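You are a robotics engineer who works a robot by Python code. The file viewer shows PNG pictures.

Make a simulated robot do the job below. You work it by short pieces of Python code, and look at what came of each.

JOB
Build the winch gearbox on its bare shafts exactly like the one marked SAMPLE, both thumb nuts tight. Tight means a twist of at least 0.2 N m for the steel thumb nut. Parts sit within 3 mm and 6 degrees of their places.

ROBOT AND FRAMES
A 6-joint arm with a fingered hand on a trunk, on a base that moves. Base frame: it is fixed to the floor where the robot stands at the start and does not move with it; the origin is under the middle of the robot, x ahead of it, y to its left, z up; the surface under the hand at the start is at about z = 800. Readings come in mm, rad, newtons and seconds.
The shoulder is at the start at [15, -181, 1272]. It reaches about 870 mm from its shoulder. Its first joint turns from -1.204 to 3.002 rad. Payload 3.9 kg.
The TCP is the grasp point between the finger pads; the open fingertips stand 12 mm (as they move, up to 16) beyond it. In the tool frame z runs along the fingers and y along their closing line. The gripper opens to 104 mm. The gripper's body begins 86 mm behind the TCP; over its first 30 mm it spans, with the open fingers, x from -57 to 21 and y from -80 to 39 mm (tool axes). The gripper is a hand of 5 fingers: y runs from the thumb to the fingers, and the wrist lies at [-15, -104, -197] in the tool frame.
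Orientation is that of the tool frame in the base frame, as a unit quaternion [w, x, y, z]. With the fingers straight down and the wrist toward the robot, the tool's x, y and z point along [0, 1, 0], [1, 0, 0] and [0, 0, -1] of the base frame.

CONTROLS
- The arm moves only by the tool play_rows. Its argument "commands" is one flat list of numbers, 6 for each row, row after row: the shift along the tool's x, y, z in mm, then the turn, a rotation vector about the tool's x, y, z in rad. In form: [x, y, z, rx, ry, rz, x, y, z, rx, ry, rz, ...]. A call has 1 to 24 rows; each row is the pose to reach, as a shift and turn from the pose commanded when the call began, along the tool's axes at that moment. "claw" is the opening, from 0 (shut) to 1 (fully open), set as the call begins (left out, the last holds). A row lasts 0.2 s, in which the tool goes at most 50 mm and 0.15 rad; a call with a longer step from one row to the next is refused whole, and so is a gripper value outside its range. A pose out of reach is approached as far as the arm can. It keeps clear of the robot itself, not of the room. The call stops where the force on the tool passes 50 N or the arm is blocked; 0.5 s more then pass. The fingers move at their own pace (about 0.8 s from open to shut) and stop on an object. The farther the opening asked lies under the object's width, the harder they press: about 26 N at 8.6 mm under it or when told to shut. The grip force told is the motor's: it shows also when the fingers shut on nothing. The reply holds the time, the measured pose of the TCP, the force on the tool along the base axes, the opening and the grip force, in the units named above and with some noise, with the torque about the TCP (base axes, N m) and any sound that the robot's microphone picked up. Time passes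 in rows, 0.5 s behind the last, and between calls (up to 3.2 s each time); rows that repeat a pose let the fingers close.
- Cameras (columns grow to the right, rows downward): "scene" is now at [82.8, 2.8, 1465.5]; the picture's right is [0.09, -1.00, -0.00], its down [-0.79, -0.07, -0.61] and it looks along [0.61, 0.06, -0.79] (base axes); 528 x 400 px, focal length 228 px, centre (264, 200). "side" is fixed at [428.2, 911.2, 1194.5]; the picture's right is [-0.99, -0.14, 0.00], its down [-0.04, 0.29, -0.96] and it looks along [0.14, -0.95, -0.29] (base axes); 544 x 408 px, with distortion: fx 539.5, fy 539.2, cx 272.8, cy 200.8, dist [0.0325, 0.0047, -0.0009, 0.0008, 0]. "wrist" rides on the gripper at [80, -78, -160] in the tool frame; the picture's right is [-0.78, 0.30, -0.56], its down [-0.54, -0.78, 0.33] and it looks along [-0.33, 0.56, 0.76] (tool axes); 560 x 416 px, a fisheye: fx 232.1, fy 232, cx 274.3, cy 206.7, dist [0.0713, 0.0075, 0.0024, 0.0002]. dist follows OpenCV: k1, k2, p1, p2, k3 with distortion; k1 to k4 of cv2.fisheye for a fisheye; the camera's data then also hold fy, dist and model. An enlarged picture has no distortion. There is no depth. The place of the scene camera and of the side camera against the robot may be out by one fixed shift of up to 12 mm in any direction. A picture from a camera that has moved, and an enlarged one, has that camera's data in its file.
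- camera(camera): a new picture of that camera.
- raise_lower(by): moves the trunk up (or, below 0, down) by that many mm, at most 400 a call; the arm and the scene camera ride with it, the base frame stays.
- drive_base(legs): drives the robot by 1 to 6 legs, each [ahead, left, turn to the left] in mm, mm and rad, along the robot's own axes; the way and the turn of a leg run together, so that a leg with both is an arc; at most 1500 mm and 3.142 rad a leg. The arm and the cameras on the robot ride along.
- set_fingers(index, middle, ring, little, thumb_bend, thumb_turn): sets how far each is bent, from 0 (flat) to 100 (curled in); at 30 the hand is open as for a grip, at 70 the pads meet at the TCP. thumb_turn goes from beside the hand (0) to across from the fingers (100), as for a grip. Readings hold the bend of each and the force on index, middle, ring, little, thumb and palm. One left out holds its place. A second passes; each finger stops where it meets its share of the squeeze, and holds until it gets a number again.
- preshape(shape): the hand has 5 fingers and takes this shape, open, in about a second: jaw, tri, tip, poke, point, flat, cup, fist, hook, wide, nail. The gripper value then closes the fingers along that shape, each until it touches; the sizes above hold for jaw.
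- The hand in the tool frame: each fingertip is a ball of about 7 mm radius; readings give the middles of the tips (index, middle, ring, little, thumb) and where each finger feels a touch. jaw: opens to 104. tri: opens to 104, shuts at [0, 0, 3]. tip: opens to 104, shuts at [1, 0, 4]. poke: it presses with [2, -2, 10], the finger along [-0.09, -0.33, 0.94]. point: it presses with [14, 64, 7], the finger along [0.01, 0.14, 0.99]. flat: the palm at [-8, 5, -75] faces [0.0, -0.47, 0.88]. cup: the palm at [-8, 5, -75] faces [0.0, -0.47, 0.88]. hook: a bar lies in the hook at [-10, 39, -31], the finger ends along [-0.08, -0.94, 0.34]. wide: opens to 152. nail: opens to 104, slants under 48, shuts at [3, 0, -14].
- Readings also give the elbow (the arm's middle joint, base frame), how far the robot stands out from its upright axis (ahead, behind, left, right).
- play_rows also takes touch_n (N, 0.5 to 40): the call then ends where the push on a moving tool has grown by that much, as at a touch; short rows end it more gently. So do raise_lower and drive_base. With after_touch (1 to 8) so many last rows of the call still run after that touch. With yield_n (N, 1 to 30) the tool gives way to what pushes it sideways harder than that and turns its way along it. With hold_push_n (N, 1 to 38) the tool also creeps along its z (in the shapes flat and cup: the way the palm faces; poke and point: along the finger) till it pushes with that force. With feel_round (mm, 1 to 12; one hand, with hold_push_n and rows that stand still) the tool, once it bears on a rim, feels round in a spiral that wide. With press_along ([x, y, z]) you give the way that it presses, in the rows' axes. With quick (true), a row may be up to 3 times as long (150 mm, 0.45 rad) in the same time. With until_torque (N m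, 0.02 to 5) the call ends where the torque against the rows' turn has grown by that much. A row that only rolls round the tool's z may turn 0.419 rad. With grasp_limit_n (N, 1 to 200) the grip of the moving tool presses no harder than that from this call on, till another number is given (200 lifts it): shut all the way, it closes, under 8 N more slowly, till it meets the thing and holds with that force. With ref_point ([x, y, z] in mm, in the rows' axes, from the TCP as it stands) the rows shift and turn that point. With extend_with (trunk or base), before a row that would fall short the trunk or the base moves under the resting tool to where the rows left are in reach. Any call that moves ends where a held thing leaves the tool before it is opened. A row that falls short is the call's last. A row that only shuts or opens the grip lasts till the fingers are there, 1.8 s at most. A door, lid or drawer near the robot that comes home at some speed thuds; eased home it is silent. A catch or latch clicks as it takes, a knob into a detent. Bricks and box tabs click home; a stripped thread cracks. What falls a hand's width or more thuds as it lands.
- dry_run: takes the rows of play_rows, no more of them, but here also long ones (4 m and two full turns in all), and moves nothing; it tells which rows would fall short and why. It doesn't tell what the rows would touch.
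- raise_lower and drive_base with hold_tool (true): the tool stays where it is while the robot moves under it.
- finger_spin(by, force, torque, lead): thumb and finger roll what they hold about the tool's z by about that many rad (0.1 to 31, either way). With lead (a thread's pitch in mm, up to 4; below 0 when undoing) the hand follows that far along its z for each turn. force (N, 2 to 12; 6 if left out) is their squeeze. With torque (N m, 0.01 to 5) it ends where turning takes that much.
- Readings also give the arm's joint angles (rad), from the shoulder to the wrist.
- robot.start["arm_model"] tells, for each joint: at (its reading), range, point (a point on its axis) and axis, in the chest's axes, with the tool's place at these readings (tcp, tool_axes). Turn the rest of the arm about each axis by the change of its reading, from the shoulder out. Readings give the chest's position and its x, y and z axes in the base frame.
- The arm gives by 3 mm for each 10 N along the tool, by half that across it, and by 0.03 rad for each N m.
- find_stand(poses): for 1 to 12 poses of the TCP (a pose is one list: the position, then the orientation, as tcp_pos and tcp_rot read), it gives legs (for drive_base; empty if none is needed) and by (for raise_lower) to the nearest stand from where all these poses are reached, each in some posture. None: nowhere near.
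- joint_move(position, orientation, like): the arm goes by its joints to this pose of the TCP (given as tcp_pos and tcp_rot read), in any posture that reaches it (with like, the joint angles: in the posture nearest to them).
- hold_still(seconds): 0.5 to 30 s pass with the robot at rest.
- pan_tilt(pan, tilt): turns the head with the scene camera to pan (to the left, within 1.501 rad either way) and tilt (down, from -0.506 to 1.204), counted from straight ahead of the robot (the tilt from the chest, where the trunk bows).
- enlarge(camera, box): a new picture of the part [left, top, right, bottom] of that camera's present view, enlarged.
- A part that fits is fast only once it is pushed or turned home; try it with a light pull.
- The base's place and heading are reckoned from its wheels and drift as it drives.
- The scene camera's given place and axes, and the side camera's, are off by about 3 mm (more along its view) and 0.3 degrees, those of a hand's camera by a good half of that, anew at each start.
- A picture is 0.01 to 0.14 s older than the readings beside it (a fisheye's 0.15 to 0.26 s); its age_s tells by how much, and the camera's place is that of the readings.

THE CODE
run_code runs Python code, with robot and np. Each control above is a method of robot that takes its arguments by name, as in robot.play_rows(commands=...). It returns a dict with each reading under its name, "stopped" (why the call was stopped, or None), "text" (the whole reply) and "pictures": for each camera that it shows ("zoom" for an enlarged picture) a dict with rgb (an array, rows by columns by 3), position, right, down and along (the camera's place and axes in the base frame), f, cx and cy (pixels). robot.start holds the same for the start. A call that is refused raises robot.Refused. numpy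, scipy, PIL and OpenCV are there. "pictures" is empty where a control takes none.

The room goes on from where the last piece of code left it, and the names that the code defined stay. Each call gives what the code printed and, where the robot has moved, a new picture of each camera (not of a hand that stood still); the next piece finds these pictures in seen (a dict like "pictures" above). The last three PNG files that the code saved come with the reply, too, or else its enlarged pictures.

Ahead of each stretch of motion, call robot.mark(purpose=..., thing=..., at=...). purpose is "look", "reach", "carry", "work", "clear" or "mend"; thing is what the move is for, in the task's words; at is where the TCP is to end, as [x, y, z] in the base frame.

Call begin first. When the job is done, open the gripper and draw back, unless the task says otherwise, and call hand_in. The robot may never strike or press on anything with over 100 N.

Request:
begin()

```text
The code runs in /workdir/runs/start0.
clock: 0.0
tcp_pos: [384.8, -231.0, 1065.9]
tcp_rot: [-0.001, 0.707, 0.707, 0.001]
force: [0.3, -0.9, -0.7]
wrist_torque: [0.01, 0.0, -0.02]
width: 103.5
gripper_force: 0.1
shape: jaw
bend: [30.0, 30.0, 30.0, 30.0, 30.0, 97.0]
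finger forces: [0.0, 0.0, 0.0, 0.0, 0.0, 0.0]
fingertips: [[6.4, 58.2, 3.3], [-11.0, 58.4, 3.9], [-29.0, 59.1, -0.1], [-42.7, 57.0, -18.9], [-0.2, -59.2, 2.2]]
joint angles: [0.401, 0.864, 0.0, 2.309, -2.288, 1.803, -2.59]
elbow: [122.4, -430.6, 1083.5]
trunk travel left (down, up): [-375.0, 82.0]
robot x, y, heading: [0.6, 0.0, -0.003]
stands out: [461.0, 284.0, 284.0, 517.0]
chest position: [-24.7, -3.5, 1270.5]
chest axes: [[0.9998, 0.0001, -0.0196], [0.0, 1.0, 0.0032], [0.0196, -0.0032, 0.9998]]
head pan, tilt: [0.089, 0.89]
at 0 s; pictures: scene, wrist, side
```

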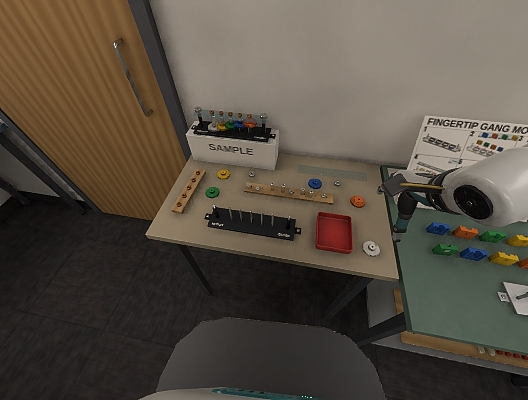

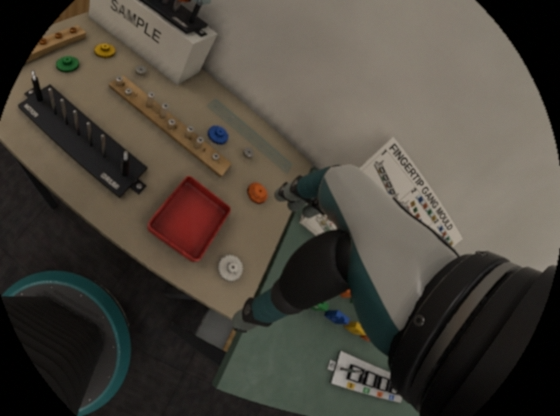

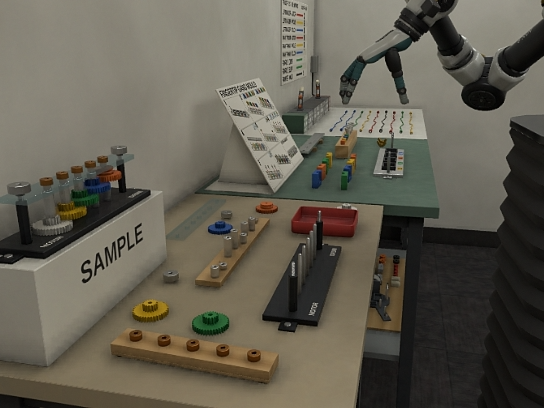

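```python
import numpy as np, cv2
from PIL import Image
print(robot.start.keys())
print(robot.start['arm_model'])
for k,p in robot.start['pictures'].items():
    print(k,{a:b for a,b in p.items() if a!='rgb'})
def zoom(cam,box,name=None):
    r=robot.enlarge(camera=cam,box=box)
    p=r['pictures']['zoom']
    if name: Image.fromarray(p['rgb']).save(name)
    return p
Z={}
Z['s_sample']=zoom('scene',[185,95,285,170],'a.png')
Z['d_sample']=zoom('side',[0,135,170,265],'b.png')
Z['s_all']=zoom('scene',[160,130,400,290],'c.png')
for k,p in Z.items(): print(k,p['rgb'].shape,{a:b for a,b in p.items() if a!='rgb'})
```

```text
dict_keys(['stopped', 'text', 'clock', 'tcp_pos', 'tcp_rot', 'force', 'wrist_torque', 'width', 'gripper_force', 'shape', 'bend', 'finger forces', 'fingertips', 'joint angles', 'elbow', 'trunk travel left (down, up)', 'robot x, y, heading', 'stands out', 'chest position', 'chest axes', 'head pan, tilt', 'pictures', 'arm_model'])
{'at': [0.40212, 0.86307, 0.0, 2.3082, -2.28882, 1.80345, -2.59042], 'range': [[-1.15192, 2.96706], [-0.40143, 2.56563], [0.0, 0.0], [0.03491, 2.51327], [-2.86234, 2.86234], [-2.00713, 2.00713], [-3.00197, 3.00197]], 'point': [[39.4, -107.6, 1.4], [39.4, -177.3, 1.6], [64.7, -252.9, -57.5], [151.1, -429.3, -183.8], [224.7, -396.4, -122.2], [304.3, -238.2, -0.1], [338.3, -238.4, -43.3]], 'axis': [[-0.0001, -1.0, 0.0032], [-0.9201, -0.0012, -0.3918], [0.0, 0.0, 0.0], [-0.2977, -0.6479, 0.7012], [0.5098, 0.5131, 0.6906], [-0.4119, 0.8503, -0.3276], [0.6174, -0.004, -0.7867]], 'slides': [False, False, False, False, False, False, False], 'tcp': [412.6, -224.2, -195.3], 'tool_axes': [[0.0, 1.0, -0.0051], [0.9998, 0.0001, 0.0196], [0.0196, -0.0051, -0.9998]]}
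scene {'position': array([  82.8,    2.8, 1465.5]), 'right': array([ 0.0889, -0.996 , -0.0049]), 'down': array([-0.7866, -0.0672, -0.6137]), 'along': array([ 0.611 ,  0.0584, -0.7895]), 'f': 227.6, 'cx': 264.0, 'cy': 200.0, 'age_s': 0.025}
wrist {'position': array([ 307.4, -150.4, 1225.8]), 'right': array([ 0.2966, -0.7764,  0.5561]), 'down': array([-0.7767, -0.535 , -0.3325]), 'along': array([ 0.5556, -0.3333, -0.7617]), 'f': 232.1, 'cx': 274.3, 'cy': 206.7, 'fy': 232.0, 'dist': array([0.0713, 0.0075, 0.0024, 0.0002]), 'model': 'fisheye', 'age_s': 0.205}
side {'position': array([ 428.2,  911.2, 1194.5]), 'right': array([-0.9896, -0.1435,  0.    ]), 'down': array([-0.0416,  0.2868, -0.9571]), 'along': array([ 0.1374, -0.9472, -0.2898]), 'f': 539.5, 'cx': 272.8, 'cy': 200.8, 'fy': 539.2, 'dist': array([ 0.0325,  0.0047, -0.0009,  0.0008,  0.    ]), 'model': 'radial', 'age_s': 0.058}
s_sample (400, 528, 3) {'position': array([  82.8,    2.8, 1465.5]), 'right': array([ 0.0889, -0.996 , -0.0049]), 'down': array([-0.7866, -0.0672, -0.6137]), 'along': array([ 0.611 ,  0.0584, -0.7895]), 'f': 1201.5, 'cx': 417.1, 'cy': 556.4, 'age_s': 0.025}
d_sample (410, 544, 3) {'position': array([ 428.2,  911.2, 1194.5]), 'right': array([-0.9896, -0.1435,  0.    ]), 'down': array([-0.0416,  0.2868, -0.9571]), 'along': array([ 0.1374, -0.9472, -0.2898]), 'f': 1701.5, 'cx': 860.9, 'cy': 207.1, 'age_s': 0.058}
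s_all (400, 528, 3) {'position': array([  82.8,    2.8, 1465.5]), 'right': array([ 0.0889, -0.996 , -0.0049]), 'down': array([-0.7866, -0.0672, -0.6137]), 'along': array([ 0.611 ,  0.0584, -0.7895]), 'f': 500.6, 'cx': 228.8, 'cy': 178.0, 'age_s': 0.025}
at 0 s; pictures: a.png, b.png, c.png
```

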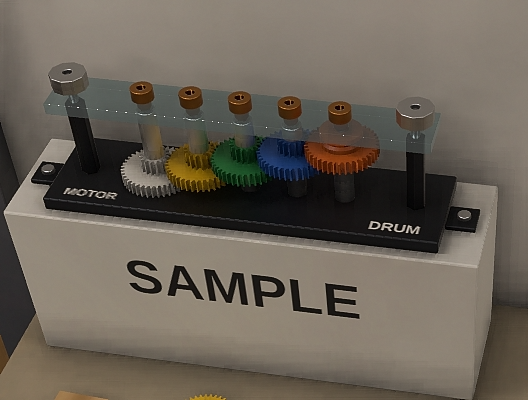

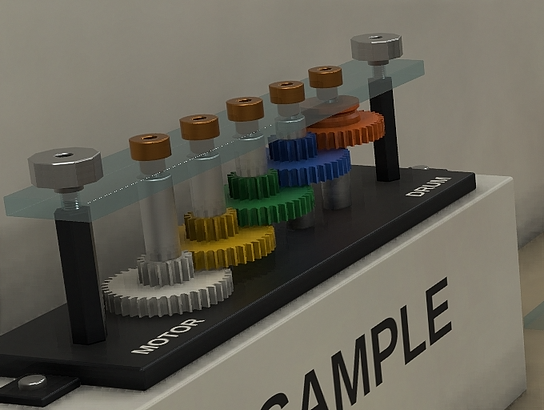

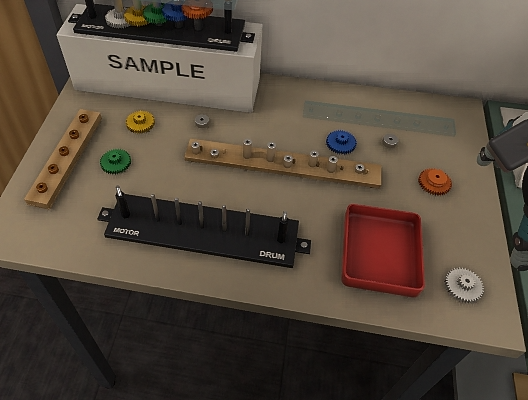

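```python
def zoom(cam,box,name=None,scale=2):
    r=robot.enlarge(camera=cam,box=box)
    p=r['pictures']['zoom']
    if name:
        im=Image.fromarray(p['rgb'])
        im=im.resize((im.width*scale,im.height*scale),Image.BICUBIC)
        im.save(name)
    return p
Z['d_s1']=zoom('side',[0,170,91,238+0],'a.png')
Z['d_s2']=zoom('side',[50,143,141,211],'b.png')
Z['s_s1']=zoom('scene',[188,95,276,162],'c.png')
```

```text
at 0 s; pictures: a.png, b.png, c.png
```

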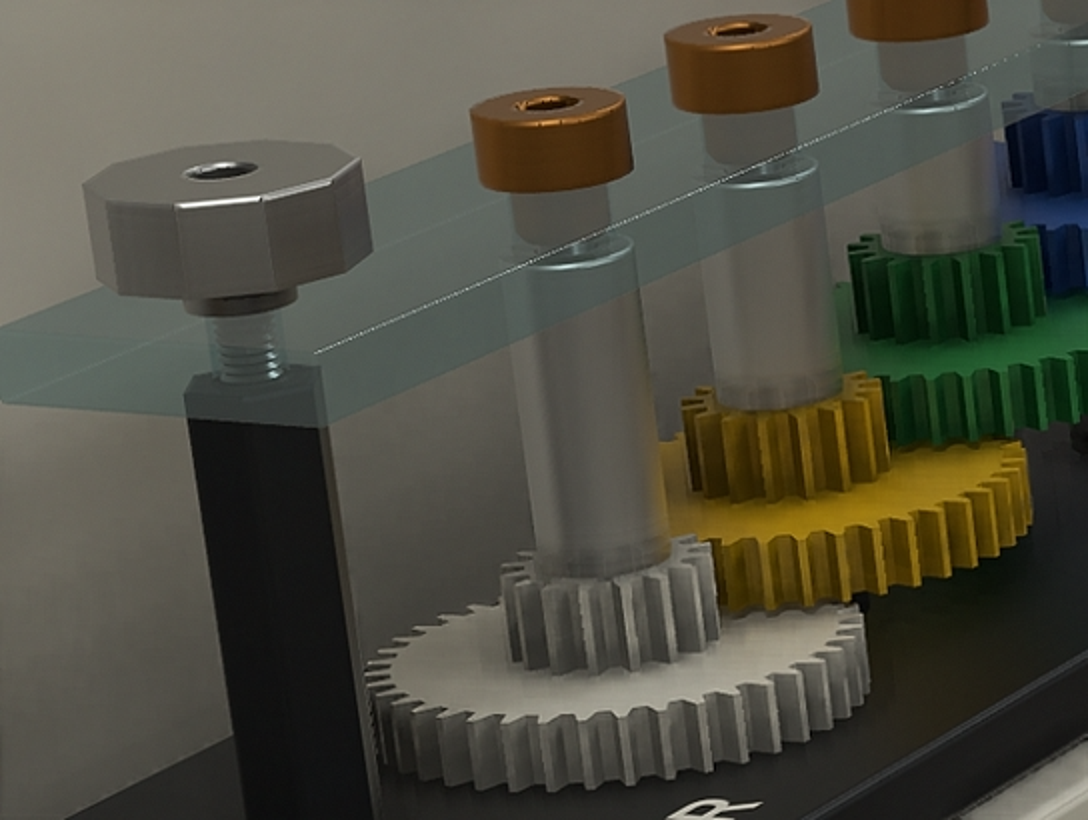

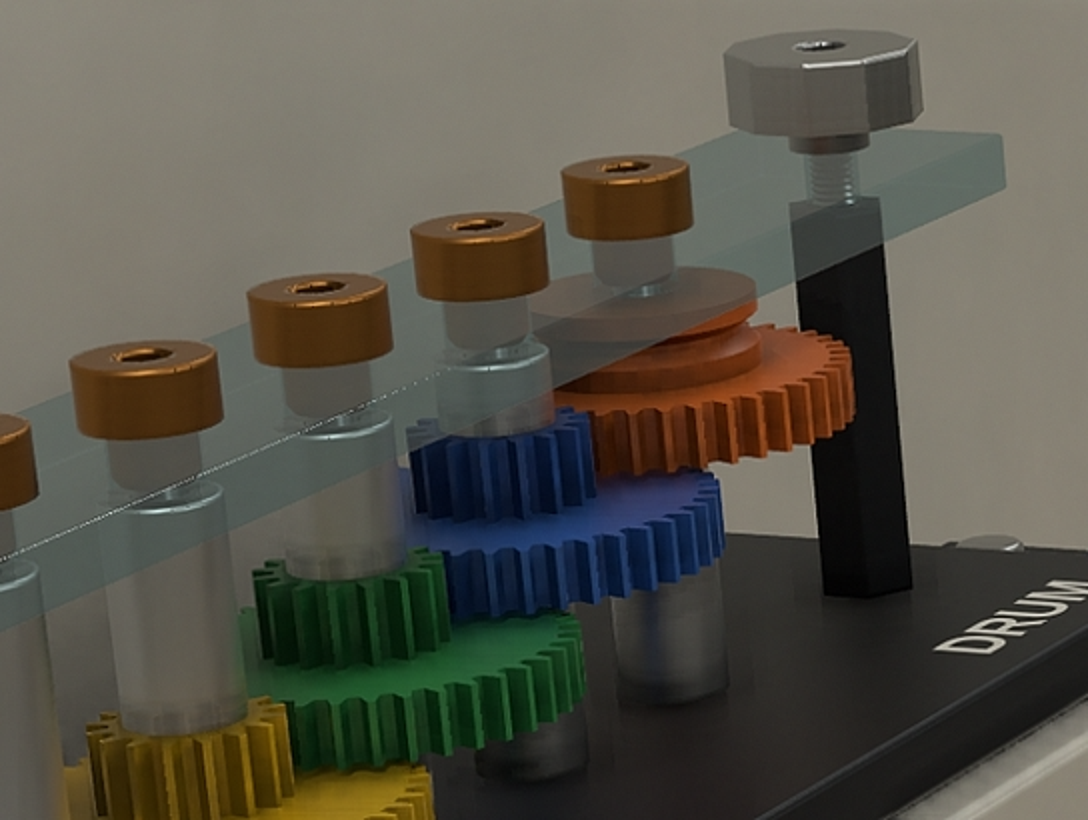

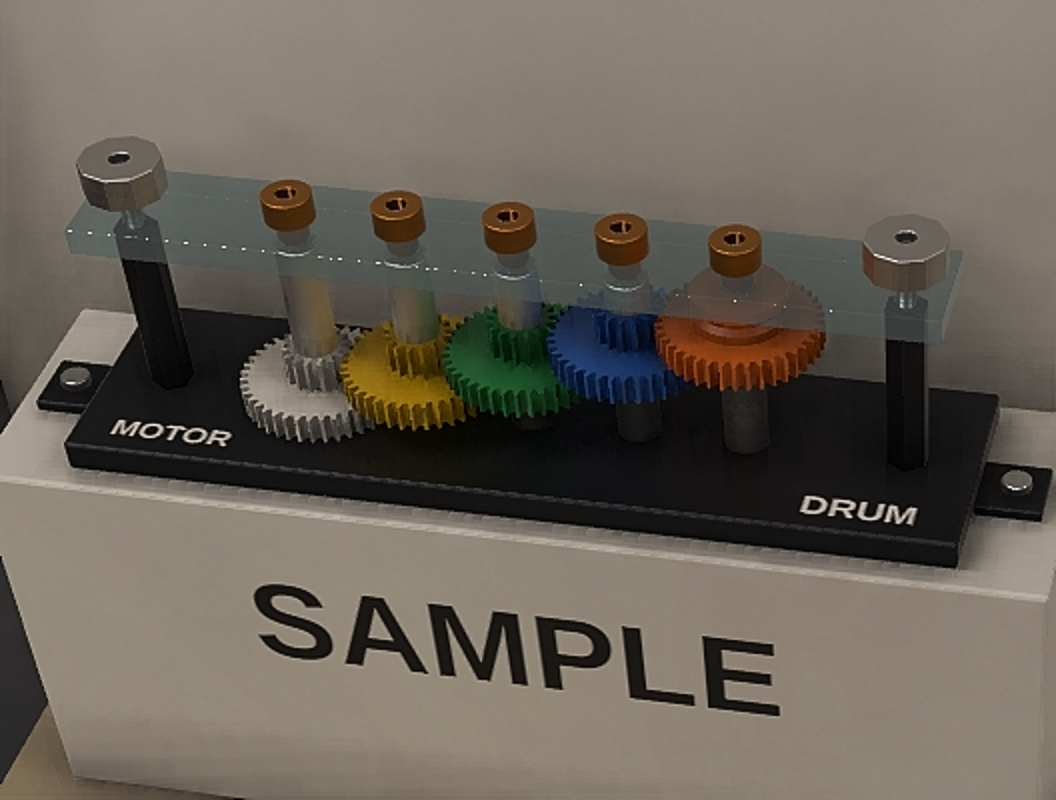

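```python
Z['d_sp']=zoom('side',[185,215,276,290],'a.png')
Z['d_base']=zoom('side',[245,205,365,340],'b.png')
Z['s_sp']=zoom('scene',[242,160,336,231],'c.png')
for k in ['d_sp','d_base','s_sp']: print(k,Z[k]['rgb'].shape,{a:b for a,b in Z[k].items() if a!='rgb'})
```

```text
d_sp (410, 544, 3) {'position': array([ 428.2,  911.2, 1194.5]), 'right': array([-0.9896, -0.1435,  0.    ]), 'down': array([-0.0416,  0.2868, -0.9571]), 'along': array([ 0.1374, -0.9472, -0.2898]), 'f': 2949.2, 'cx': 503.0, 'cy': -77.9, 'age_s': 0.058}
d_base (410, 544, 3) {'position': array([ 428.2,  911.2, 1194.5]), 'right': array([-0.9896, -0.1435,  0.    ]), 'down': array([-0.0416,  0.2868, -0.9571]), 'along': array([ 0.1374, -0.9472, -0.2898]), 'f': 1638.2, 'cx': 174.4, 'cy': -12.9, 'age_s': 0.058}
s_sp (400, 528, 3) {'position': array([  82.8,    2.8, 1465.5]), 'right': array([ 0.0889, -0.996 , -0.0049]), 'down': array([-0.7866, -0.0672, -0.6137]), 'along': array([ 0.611 ,  0.0584, -0.7895]), 'f': 1278.2, 'cx': 123.6, 'cy': 225.3, 'age_s': 0.025}
at 0 s; pictures: a.png, b.png, c.png
```

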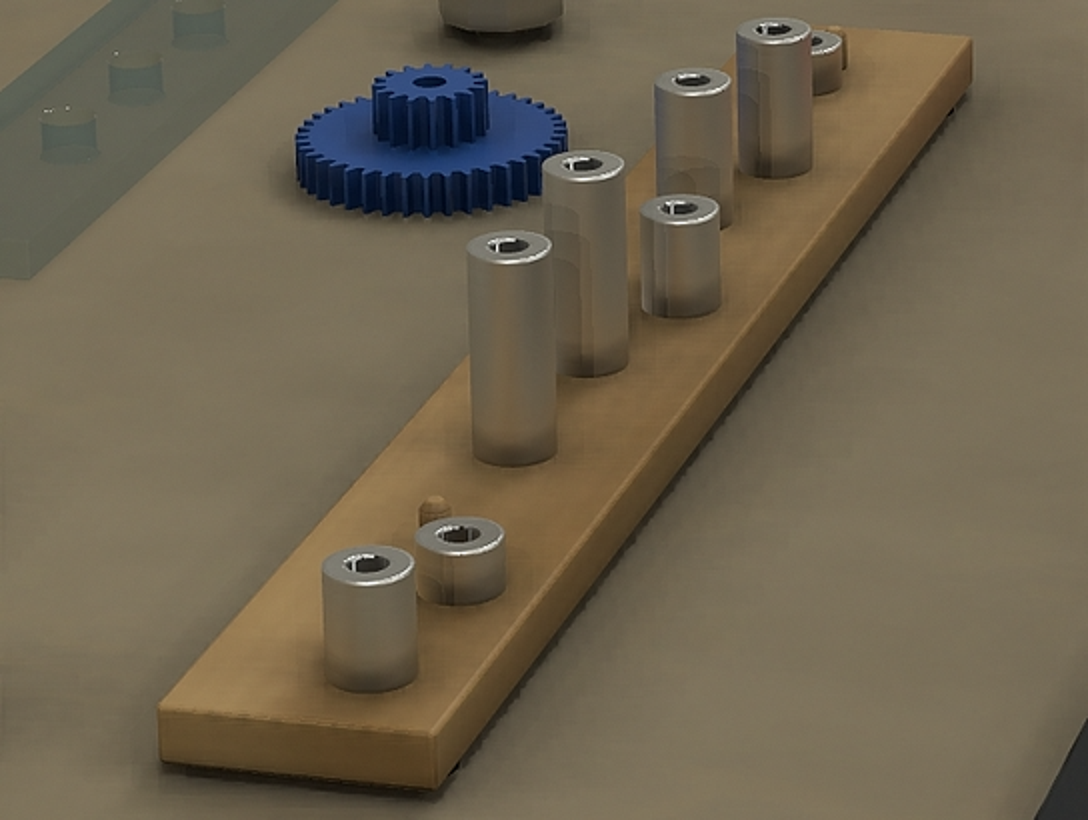

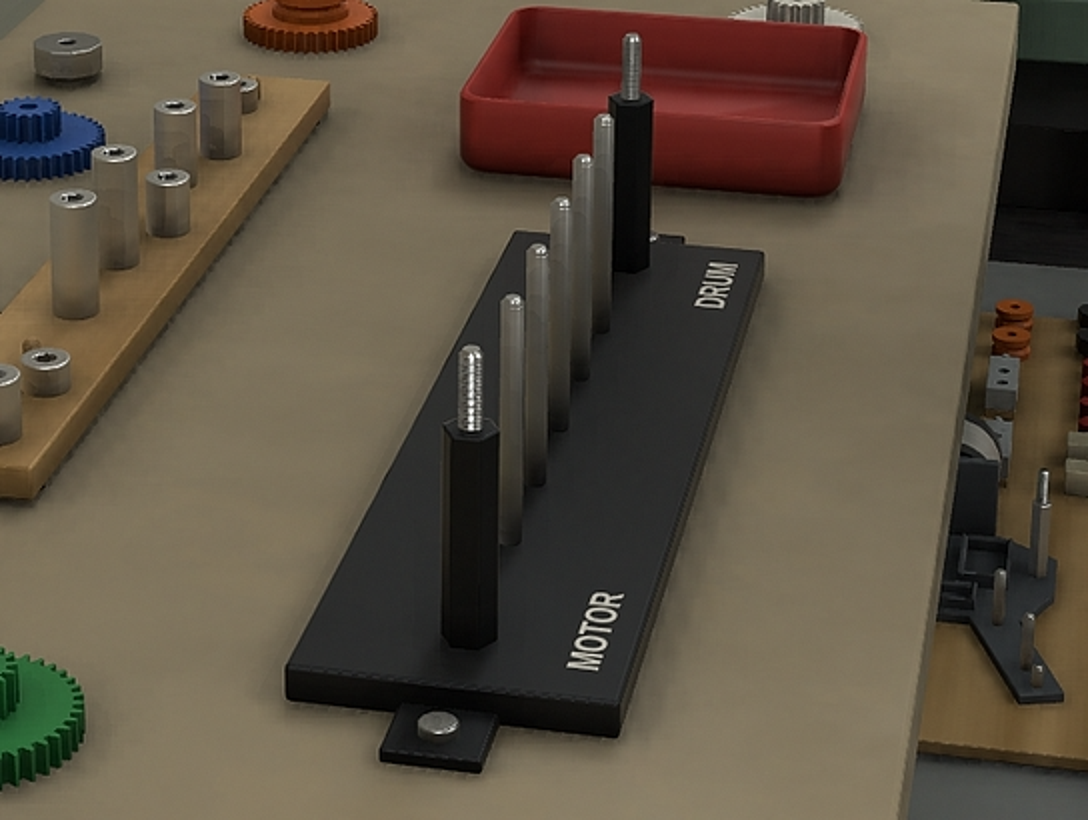

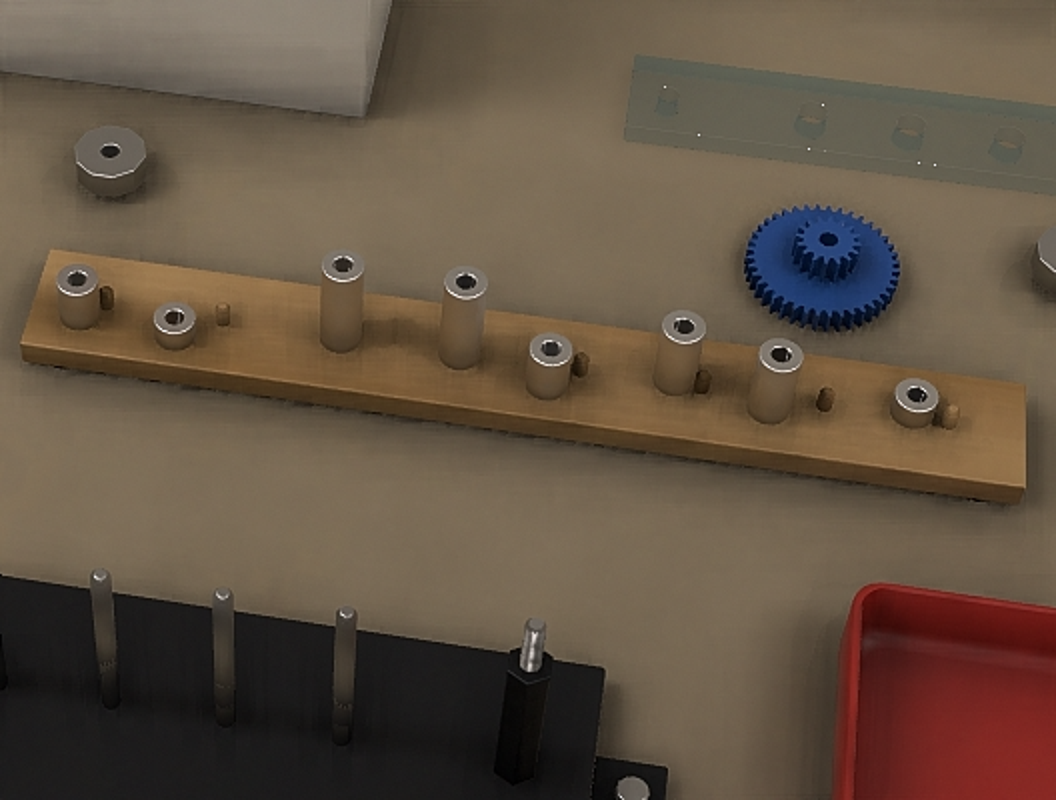

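```python
Z['d_bush']=zoom('side',[105,285,285,400],'a.png')
Z['s_left']=zoom('scene',[165,155,253,222],'b.png')
Z['s_right']=zoom('scene',[292,155,380,222],'c.png')
```

```text
at 0 s; pictures: a.png, b.png, c.png
```

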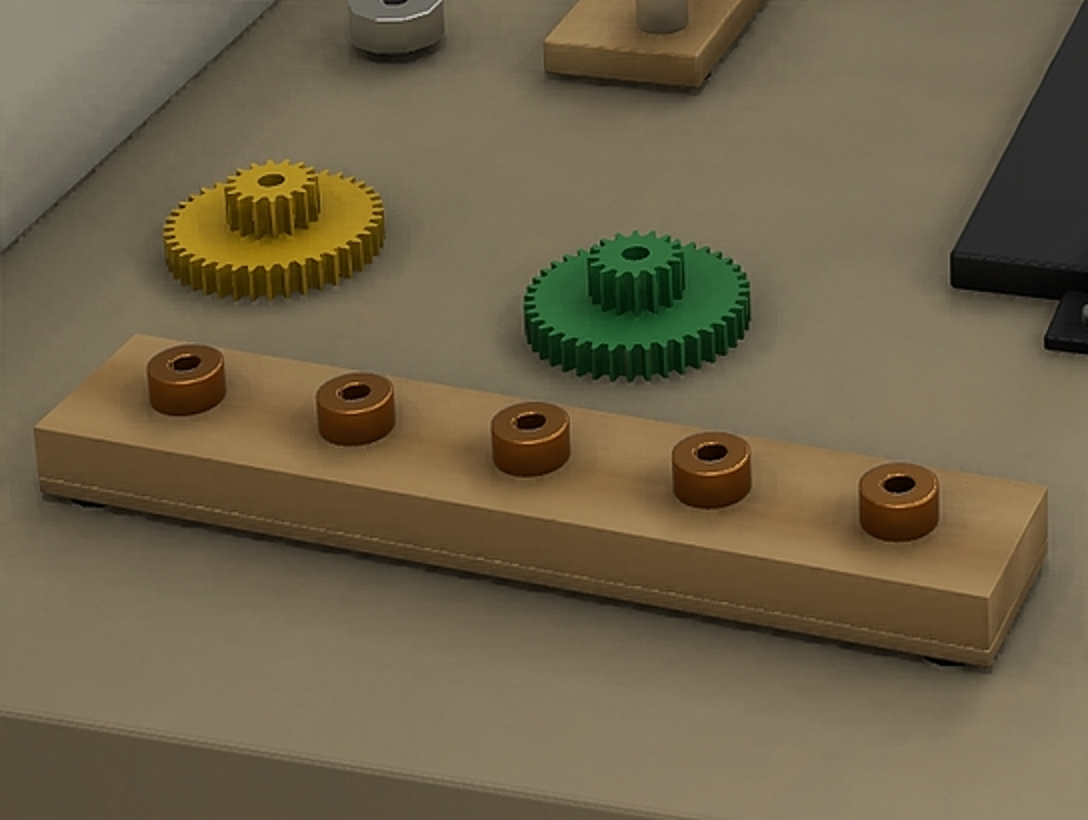

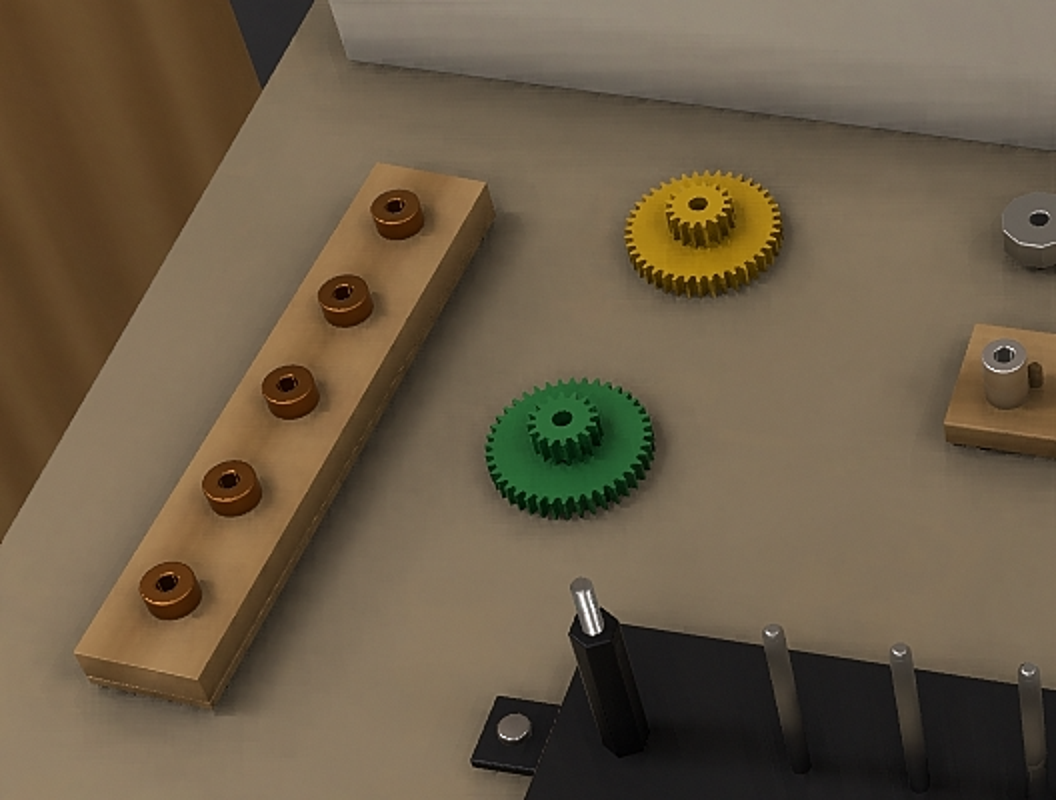

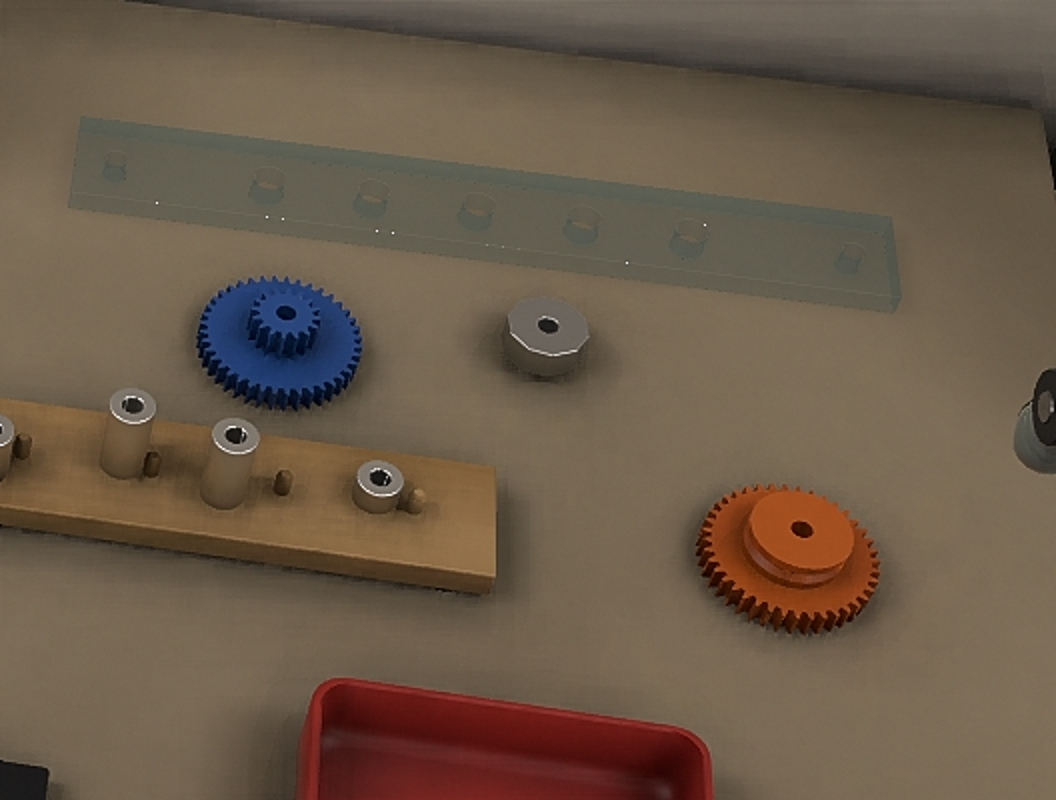

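```python
Z['s_base']=zoom('scene',[202,185,304,262],'a.png')
Z['d_far']=zoom('side',[160,185,290,260],'b.png')
Z['s_white']=zoom('scene',[310,200,398,267],'c.png')
```

```text
at 0 s; pictures: a.png, b.png, c.png
```

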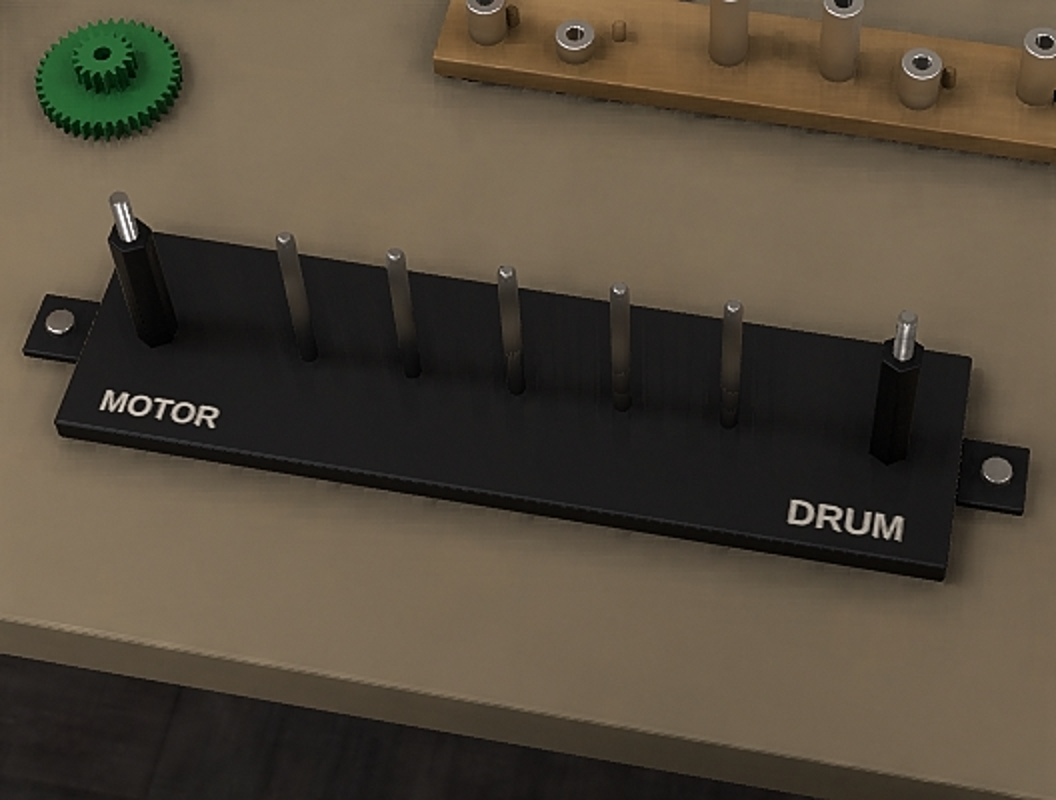

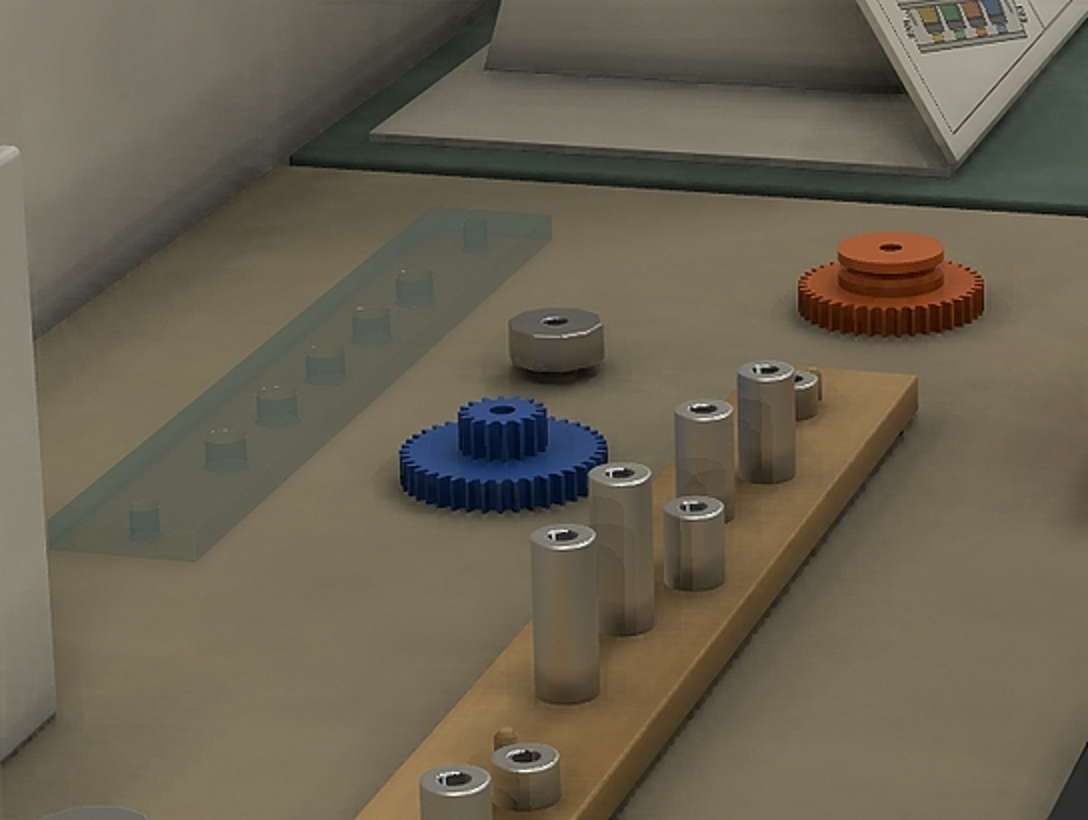

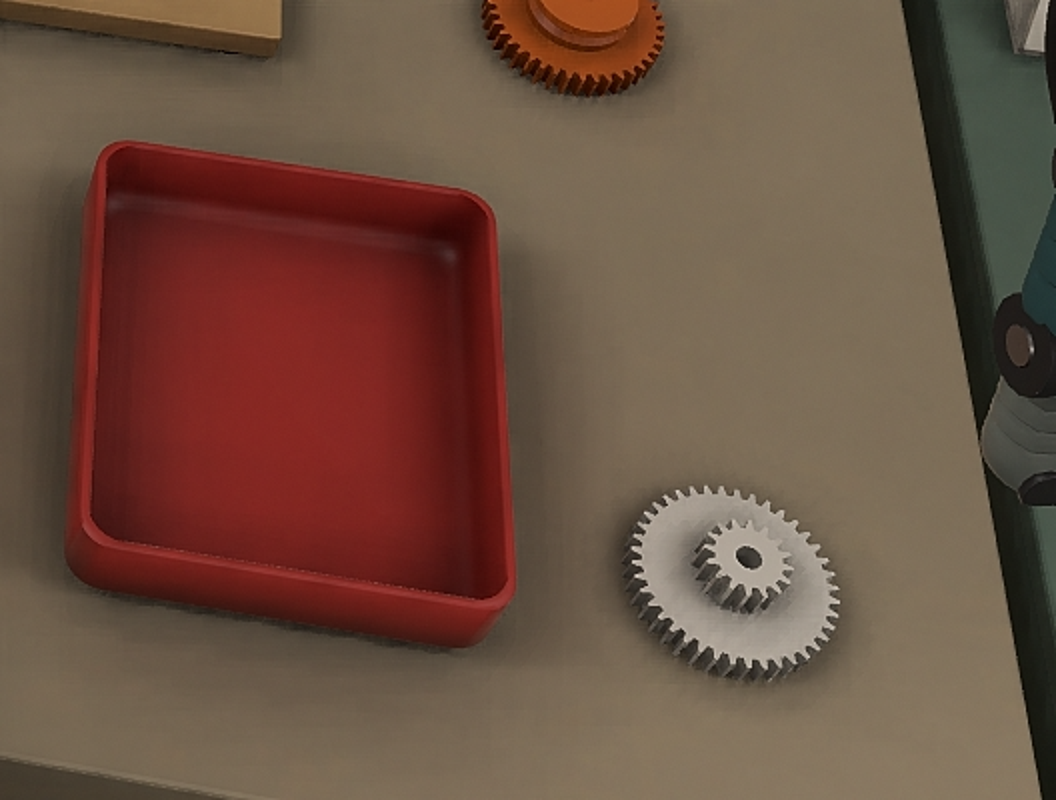

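```python
from scipy.spatial.transform import Rotation as Rot
from scipy.optimize import least_squares
np.set_printoptions(precision=2,suppress=True,linewidth=160)
def ray(p,u,v):
    d=p['right']*(u-p['cx'])/p['f']+p['down']*(v-p['cy'])/p['f']+p['along']
    return np.array(p['position'],float),d/np.linalg.norm(d)
def proj(p,X):
    X=np.asarray(X,float)-p['position']
    z=X@p['along']
    return np.stack([p['cx']+p['f']*(X@p['right'])/z,p['cy']+p['f']*(X@p['down'])/z],-1)
def tri(rays):
    A=np.zeros((3,3));b=np.zeros(3)
    for o,d in rays:
        M=np.eye(3)-np.outer(d,d);A+=M;b+=M@o
    X=np.linalg.solve(A,b)
    return X,[ (np.eye(3)-np.outer(d,d))@(o-X) for o,d in rays]
def onz(r,z):
    o,d=r; return o+d*(z-o[2])/d[2]
def R2(k,u,v): return ray(Z[k],u/2,v/2)
corr={
'postM':[('d_base',471,348),('s_base',119,198)],
's1':[('d_base',512,297),('s_base',285,238)],
's2':[('d_base',538,247),('s_base',395,254)],
's3':[('d_base',560,200),('s_base',506,271)],
's4':[('d_base',582,157),('s_base',619,289)],
's5':[('d_base',603,117),('s_base',733,306)],
'postD':[('d_base',631,36),('s_base',908,317)],
'baseNL':[('d_base',620,706),('s_base',55,421)],
'baseNR':[('d_base',764,252),('s_base',946,567)],
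'baseFR':[('d_base',515,232),('s_base',971,357)],
'screwL':[('d_base',437,722),('s_base',60,321)],
'sp0':[('d_sp',368,564),('s_sp',77,278)],
'sp1':[('d_sp',459,534),('s_sp',174,317)],
'sp2':[('d_sp',509,246),('s_sp',343,264)],
'sp3':[('d_sp',584,164),('s_sp',465,281)],
'sp4':[('d_sp',679,208),('s_sp',551,348)],
'sp5':[('d_sp',692,80),('s_sp',684,326)],
'sp6':[('d_sp',774,29),('s_sp',781,354)],
'sp7':[('d_sp',810,42),('s_sp',916,395)],
'stripNL':[('d_sp',437,733),('s_sp',22,344)],
'stripFL':[('d_sp',160,707),('s_sp',50,250)],
'stripNR':[('d_sp',972,38),('s_sp',1025,487)],
'blue':[('d_sp',430,81),('s_sp',828,239)],
'yellow':[('d_bush',271,180),('s_left',698,204)],
'green':[('d_bush',635,253),('s_left',562,418)],
'orange':[('d_far',890,247),('s_right',801,529)],
'nutR':[('d_far',555,320),('s_right',548,325)],
'b0':[('d_bush',185,362),('s_left',395,205)],
'b1':[('d_bush',354,391),('s_left',343,292)],
'b2':[('d_bush',529,421),('s_left',288,383)],
'b3':[('d_bush',710,452),('s_left',229,479)],
'b4':[('d_bush',898,484),('s_left',167,582)],
'bsNR':[('d_bush',1047,488),('s_left',202,680)],
'bsNL':[('d_bush',989,597),('s_left',75,654)],
'bsFL':[('d_bush',36,429),('s_left',378,163)],
'plNL':[('d_far',196,560),('s_right',69,208)],
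'plNR':[('d_far',551,240),('s_right',896,311)],
'S_nutM':[('d_s1',221,170),('s_s1',119,158)],
'S_b1':[('d_s1',548,103),('s_s1',286,192)],
'S_b2':[('d_s1',738,29),('s_s1',397,204)],
'S_b3':[('d_s2',317,289),('s_s1',508,215)],
'S_b4':[('d_s2',478,225),('s_s1',621,227)],
'S_b5':[('d_s2',625,167),('s_s1',735,238)],
'S_nutD':[('d_s2',819,46),('s_s1',905,237)],
}
P0={}
for k,c in corr.items():
    X,res=tri([R2(*a) for a in c]);P0[k]=X
    print(k,X,res[0]*2)
```

```text
postM [501.31 204.11 887.41] [ 1.01 -0.18  0.66]
s1 [496.44 152.54 879.41] [ 1.18 -0.21  0.77]
s2 [493.12 117.89 879.51] [ 0.95 -0.17  0.63]
s3 [490.04  83.27 879.53] [ 1.4  -0.25  0.93]
s4 [486.64  48.42 879.37] [ 1.62 -0.29  1.09]
s5 [483.28  13.71 879.39] [ 1.46 -0.26  0.99]
postD [478.46 -38.19 887.53] [ 1.75 -0.3   1.21]
baseNL [463.84 230.77 812.  ] [-1.05  0.24 -0.53]
baseNR [436.58 -56.9  812.68] [ 0.66 -0.14  0.37]
baseFR [515.52 -64.46 811.84] [ 1.12 -0.2   0.76]
screwL [504.92 239.55 808.99] [ 0.16 -0.03  0.09]
sp0 [641.11 112.32 831.93] [ 0.7  -0.09  0.61]
sp1 [634.88  79.52 822.93] [ 1.07 -0.14  0.9 ]
sp2 [638.8   24.22 850.07] [ 1.11 -0.12  0.99]
sp3 [634.7  -15.35 850.31] [ 1.24 -0.14  1.11]
sp4 [624.35 -44.7  832.1 ] [ 1.26 -0.15  1.08]
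sp5 [629.94 -86.5  841.07] [ 1.64 -0.18  1.46]
sp6 [ 620.45 -117.03  841.24] [ 1.47 -0.17  1.29]
sp7 [ 622.1  -163.26  823.14] [ 1.29 -0.15  1.12]
stripNL [626.7  130.04 813.3 ] [ 0.74 -0.1   0.59]
stripFL [670.11 126.58 812.87] [ 0.92 -0.11  0.81]
stripNR [ 595.15 -197.72  813.58] [ 1.64 -0.22  1.35]
blue [ 692.22 -139.15  819.65] [ 1.62 -0.15  1.56]
yellow [710.37 225.   819.11] [ 0.91 -0.09  0.85]
green [613.29 248.44 819.88] [ 0.46 -0.07  0.35]
orange [ 616.51 -289.37  819.8 ] [ 2.09 -0.24  1.83]
nutR [ 698.12 -224.06  815.42] [ 1.91 -0.16  1.86]
b0 [693.13 321.67 827.26] [ 0.41 -0.05  0.37]
b1 [653.3  327.84 827.35] [ 0.4  -0.05  0.33]
b2 [613.53 334.03 827.57] [ 0.12 -0.02  0.09]
b3 [573.71 340.43 827.94] [-0.22  0.04 -0.15]
b4 [533.75 346.65 828.15] [-0.4   0.08 -0.24]
bsNR [505.98 329.96 819.31] [-0.69  0.15 -0.38]
bsNL [511.79 369.67 819.7 ] [-0.37  0.08 -0.2 ]
bsFL [720.73 337.28 818.12] [ 0.21 -0.02  0.2 ]
plNL [752.19 -71.95 801.12] [ 1.6  -0.12  1.63]
plNR [ 727.62 -344.24  800.63] [ 1.39 -0.11  1.4 ]
S_nutM [ 831.91  314.32 1018.42] [1.41 0.22 2.51]
S_b1 [ 826.74  262.31 1012.57] [1.3  0.18 2.22]
S_b2 [ 823.35  227.3  1012.47] [1.44 0.19 2.43]
S_b3 [ 819.91  192.58 1012.42] [1.29 0.16 2.16]
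S_b4 [ 816.34  157.58 1012.53] [1.45 0.17 2.4 ]
S_b5 [ 813.06  122.67 1012.63] [1.44 0.16 2.36]
S_nutD [ 808.09   71.23 1018.72] [1.57 0.18 2.57]
at 0 s; pictures: none, as the robot has not moved
```

```python
print('table edge',onz(R2('s_base',0,617),802),onz(R2('s_base',1056,780),802),onz(R2('s_white',0,755),802),onz(R2('s_white',1040,790),802),onz(R2('s_left',0,545),802))
P0['white']=onz(R2('s_white',747,557),819.8);print('white',P0['white'])
P0['nutL']=onz(R2('s_sp',110,150),815.4);print('nutL',P0['nutL'])
for uv in [(115,160),(267,177),(372,190),(477,203),(583,216),(689,230),(851,251)]:
    print(onz(R2('s_right',*uv),809))
print('sample box', onz(R2('s_left',350,60),802),onz(R2('s_sp',365,116),802))
R0=np.array([[0,1,0],[1,0,0],[0,0,-1.]]).T
def Ryaw(deg): return Rot.from_euler('z',deg,degrees=True).as_matrix()@R0
def quat(R):
    q=Rot.from_matrix(R).as_quat(); return [float(q[3]),float(q[0]),float(q[1]),float(q[2])]
def Rq(q): return Rot.from_quat([q[1],q[2],q[3],q[0]]).as_matrix()
def pose(p,yaw): return [float(x) for x in p]+quat(Ryaw(yaw))
poses=[pose([*P0['white'][:2],815],-5),pose([616,-289,815],-5),pose([753,-210,805],-5),pose([710,225,815],10),pose([693,322,820],45),pose([534,347,820],45),pose([501,204,900],-5),pose([496,152,820],-5),pose([478,-38,920],-5),pose([641,112,820],-5),pose([*P0['nutL'][:2],810],0)]
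r=robot.find_stand(poses=poses);print(r['text'])
for i,p in enumerate(poses):
    print(i,robot.find_stand(poses=[p])['text'])
```

```text
table edge [399.28 234.15 802.  ] [374.29 -90.87 802.  ] [ 366.08 -108.11  802.  ] [ 379.56 -368.15  802.  ] [562.11 416.95 802.  ]
white [ 429.04 -299.48  819.8 ]
nutL [716.26 111.37 815.4 ]
[767.07 -86.64 809.  ]
[ 763.14 -138.09  809.  ]
[ 759.86 -173.24  809.  ]
[ 756.6  -208.09  809.  ]
[ 753.39 -242.97  809.  ]
[ 749.75 -277.48  809.  ]
[ 744.42 -329.64  809.  ]
sample box [787.01 369.81 802.  ] [754.39  22.72 802.  ]
legs: None
by: None
0 legs: []
by: 0.0
1 legs: []
by: -100.0
2 legs: [[75.0, 0.0, 0.0]]
by: -200.0
3 legs: [[75.0, 75.0, 0.0], [0.0, 0.0, 0.524]]
by: -100.0
4 legs: [[150.0, 300.0, 0.0]]
by: -100.0
5 legs: [[75.0, 375.0, 0.0]]
by: 0.0
6 legs: [[-75.0, 150.0, 0.0], [0.0, 0.0, 0.262]]
by: 0.0
7 legs: [[0.0, 150.0, 0.0], [0.0, 0.0, 0.262]]
by: 0.0
8 legs: [[-75.0, 150.0, 0.0]]
by: 0.0
9 legs: [[0.0, 0.0, 0.262]]
by: -200.0
10 legs: [[75.0, 0.0, 0.0], [0.0, 0.0, 0.262]]
by: -200.0
at 0 s; pictures: scene, wrist, side
```

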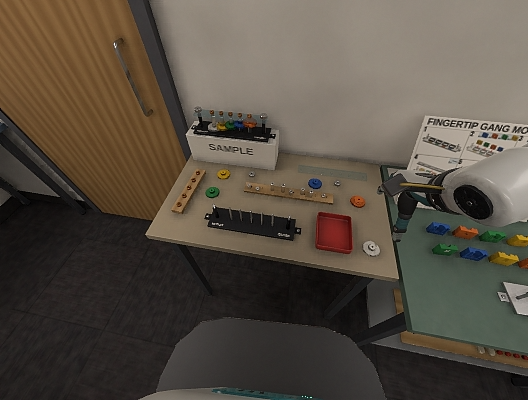

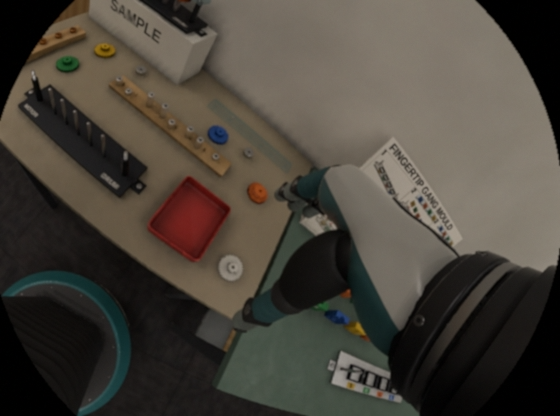

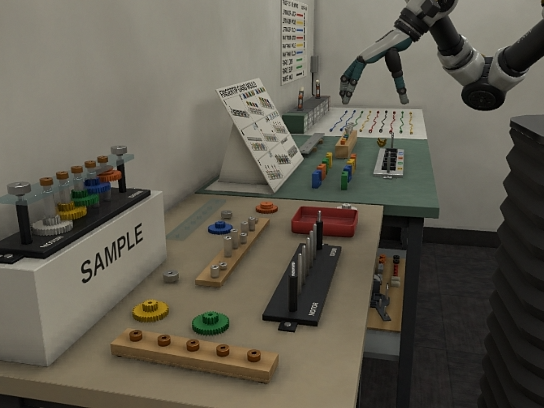

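```python
AM=robot.start['arm_model']
q0=np.array(AM['at']);JP=np.array(AM['point']);JA=np.array(AM['axis']);JR=np.array(AM['range'])
act=[0,1,3,4,5,6]
def fk(q,all=False):
    R=np.eye(3);t=np.zeros(3);pts=[];axs=[]
    for i in act:
        a=JA[i]/np.linalg.norm(JA[i])
        pts.append(R@JP[i]+t);axs.append(R@a)
        Ri=Rot.from_rotvec(a*(q[i]-q0[i])).as_matrix()
        t=R@(JP[i]-Ri@JP[i])+t;R=R@Ri
    p=R@np.array(AM['tcp'])+t;Rt=R@np.array(AM['tool_axes']).T
    return (p,Rt,np.array(pts),np.array(axs)) if all else (p,Rt)
def ik(p,R,qi=None):
    q=(q0 if qi is None else qi).copy()
    for it in range(80):
        pp,RR,pts,axs=fk(q,True)
        e=np.r_[(p-pp)/300,Rot.from_matrix(R@RR.T).as_rotvec()]
        if np.linalg.norm(e)<1e-4: return q,True
        J=np.vstack([np.cross(axs,pp-pts).T/300,axs.T])
        dq=np.linalg.solve(J.T@J+1e-3*np.eye(6),J.T@e)
        dq*=min(1,0.3/np.abs(dq).max())
        q[act]+=dq;q=np.clip(q,JR[:,0],JR[:,1])
    return q,np.linalg.norm(e)<2e-3
CH0=np.array(robot.start['chest position']);CA0=np.array(robot.start['chest axes']).T
def tochest(p,R,stand):
    bx,by,bh,dz=stand
    Rz=Rot.from_euler('z',bh).as_matrix()
    c=Rz@CH0+np.array([bx,by,dz]);A=Rz@CA0
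    return A.T@(np.array(p)-c),A.T@R
def margin(q): return min(np.min((q-JR[:,0])[act]),np.min((JR[:,1]-q)[act]))
tg={'white':([429,-299,815],[-30,0,30]),'orange':([616,-289,815],[-30,0]),'plate':([756,-208,805],[-5.4]),'blue':([692,-139,815],[-20,0]),'nutR':([698,-224,810],[-20,0]),
'yellow':([710,225,815],[0,20,40]),'green':([613,248,815],[0,20,40]),'b0':([693,322,822],[30,50,81]),'b4':([534,347,822],[30,50,81]),'pM':([501,204,900],[-5,20]),'s1':([496,152,820],[-5.4]),'s1h':([496,152,930],[-5.4]),'pD':([478,-38,920],[-5.4]),'s5':([483,14,830],[-5.4]),'sp0':([641,112,825],[-5.4]),'sp7':([622,-163,820],[-5.4]),'nutL':([716,111,810],[0,20])}
def rep(stand,verbose=True):
    for k,(p,ys) in tg.items():
        s=''
        for y in ys:
            q,ok=ik(*tochest(p,Ryaw(y),stand))
            s+=f' | {y}: '+(f'{q[act]} m{margin(q):.2f}' if ok else 'NO')
        print(k,s)
for st in [(70,200,0,-100),(70,200,0,-200),(80,260,-0.094,-150)]:
    print(st);rep(st)
```

```text
(70, 200, 0, -100)
white  | -30: NO | 0: NO | 30: NO
orange  | -30: [ 0.48  0.8   1.25 -2.61  1.18 -2.84] m0.16 | 0: NO
plate  | -5.4: NO
blue  | -20: NO | 0: NO
nutR  | -20: NO | 0: NO
yellow  | 0: NO | 20: NO | 40: NO
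green  | 0: NO | 20: NO | 40: NO
b0  | 30: NO | 50: NO | 81: NO
b4  | 30: NO | 50: NO | 81: NO
pM  | -5: NO | 20: NO
s1  | -5.4: NO
s1h  | -5.4: NO
pD  | -5.4: [ 0.3   0.79  2.24 -2.46  1.72 -2.62] m0.27
s5  | -5.4: [ 0.11  0.42  2.22 -2.84  1.63 -2.82] m0.02
sp0  | -5.4: NO
sp7  | -5.4: NO
nutL  | 0: NO | 20: NO
(70, 200, 0, -200)
white  | -30: NO | 0: NO | 30: NO
orange  | -30: [ 0.61  0.88  1.35 -2.56  1.4  -2.83] m0.17 | 0: NO
plate  | -5.4: NO
blue  | -20: NO | 0: NO
nutR  | -20: NO | 0: NO
yellow  | 0: NO | 20: NO | 40: NO
green  | 0: NO | 20: NO | 40: NO
b0  | 30: NO | 50: NO | 81: NO
b4  | 30: NO | 50: NO | 81: NO
pM  | -5: NO | 20: NO
s1  | -5.4: NO
s1h  | -5.4: NO
pD  | -5.4: NO
s5  | -5.4: [ 0.38  0.47  2.3  -2.71  1.96 -2.76] m0.05
sp0  | -5.4: NO
sp7  | -5.4: NO
nutL  | 0: NO | 20: NO
(80, 260, -0.094, -150)
white  | -30: NO | 0: NO | 30: NO
orange  | -30: NO | 0: NO
plate  | -5.4: NO
blue  | -20: NO | 0: NO
nutR  | -20: NO | 0: NO
yellow  | 0: NO | 20: NO | 40: NO
green  | 0: NO | 20: NO | 40: NO
b0  | 30: NO | 50: NO | 81: NO
b4  | 30: NO | 50: NO | 81: NO
pM  | -5: NO | 20: NO
s1  | -5.4: NO
s1h  | -5.4: NO
pD  | -5.4: [ 0.44  0.88  2.14 -2.28  1.72 -2.71] m0.29
s5  | -5.4: [ 0.24  0.58  2.18 -2.61  1.67 -2.82] m0.19
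sp0  | -5.4: NO
sp7  | -5.4: NO
nutL  | 0: NO | 20: NO
at 0 s; pictures: none, as the robot has not moved
```

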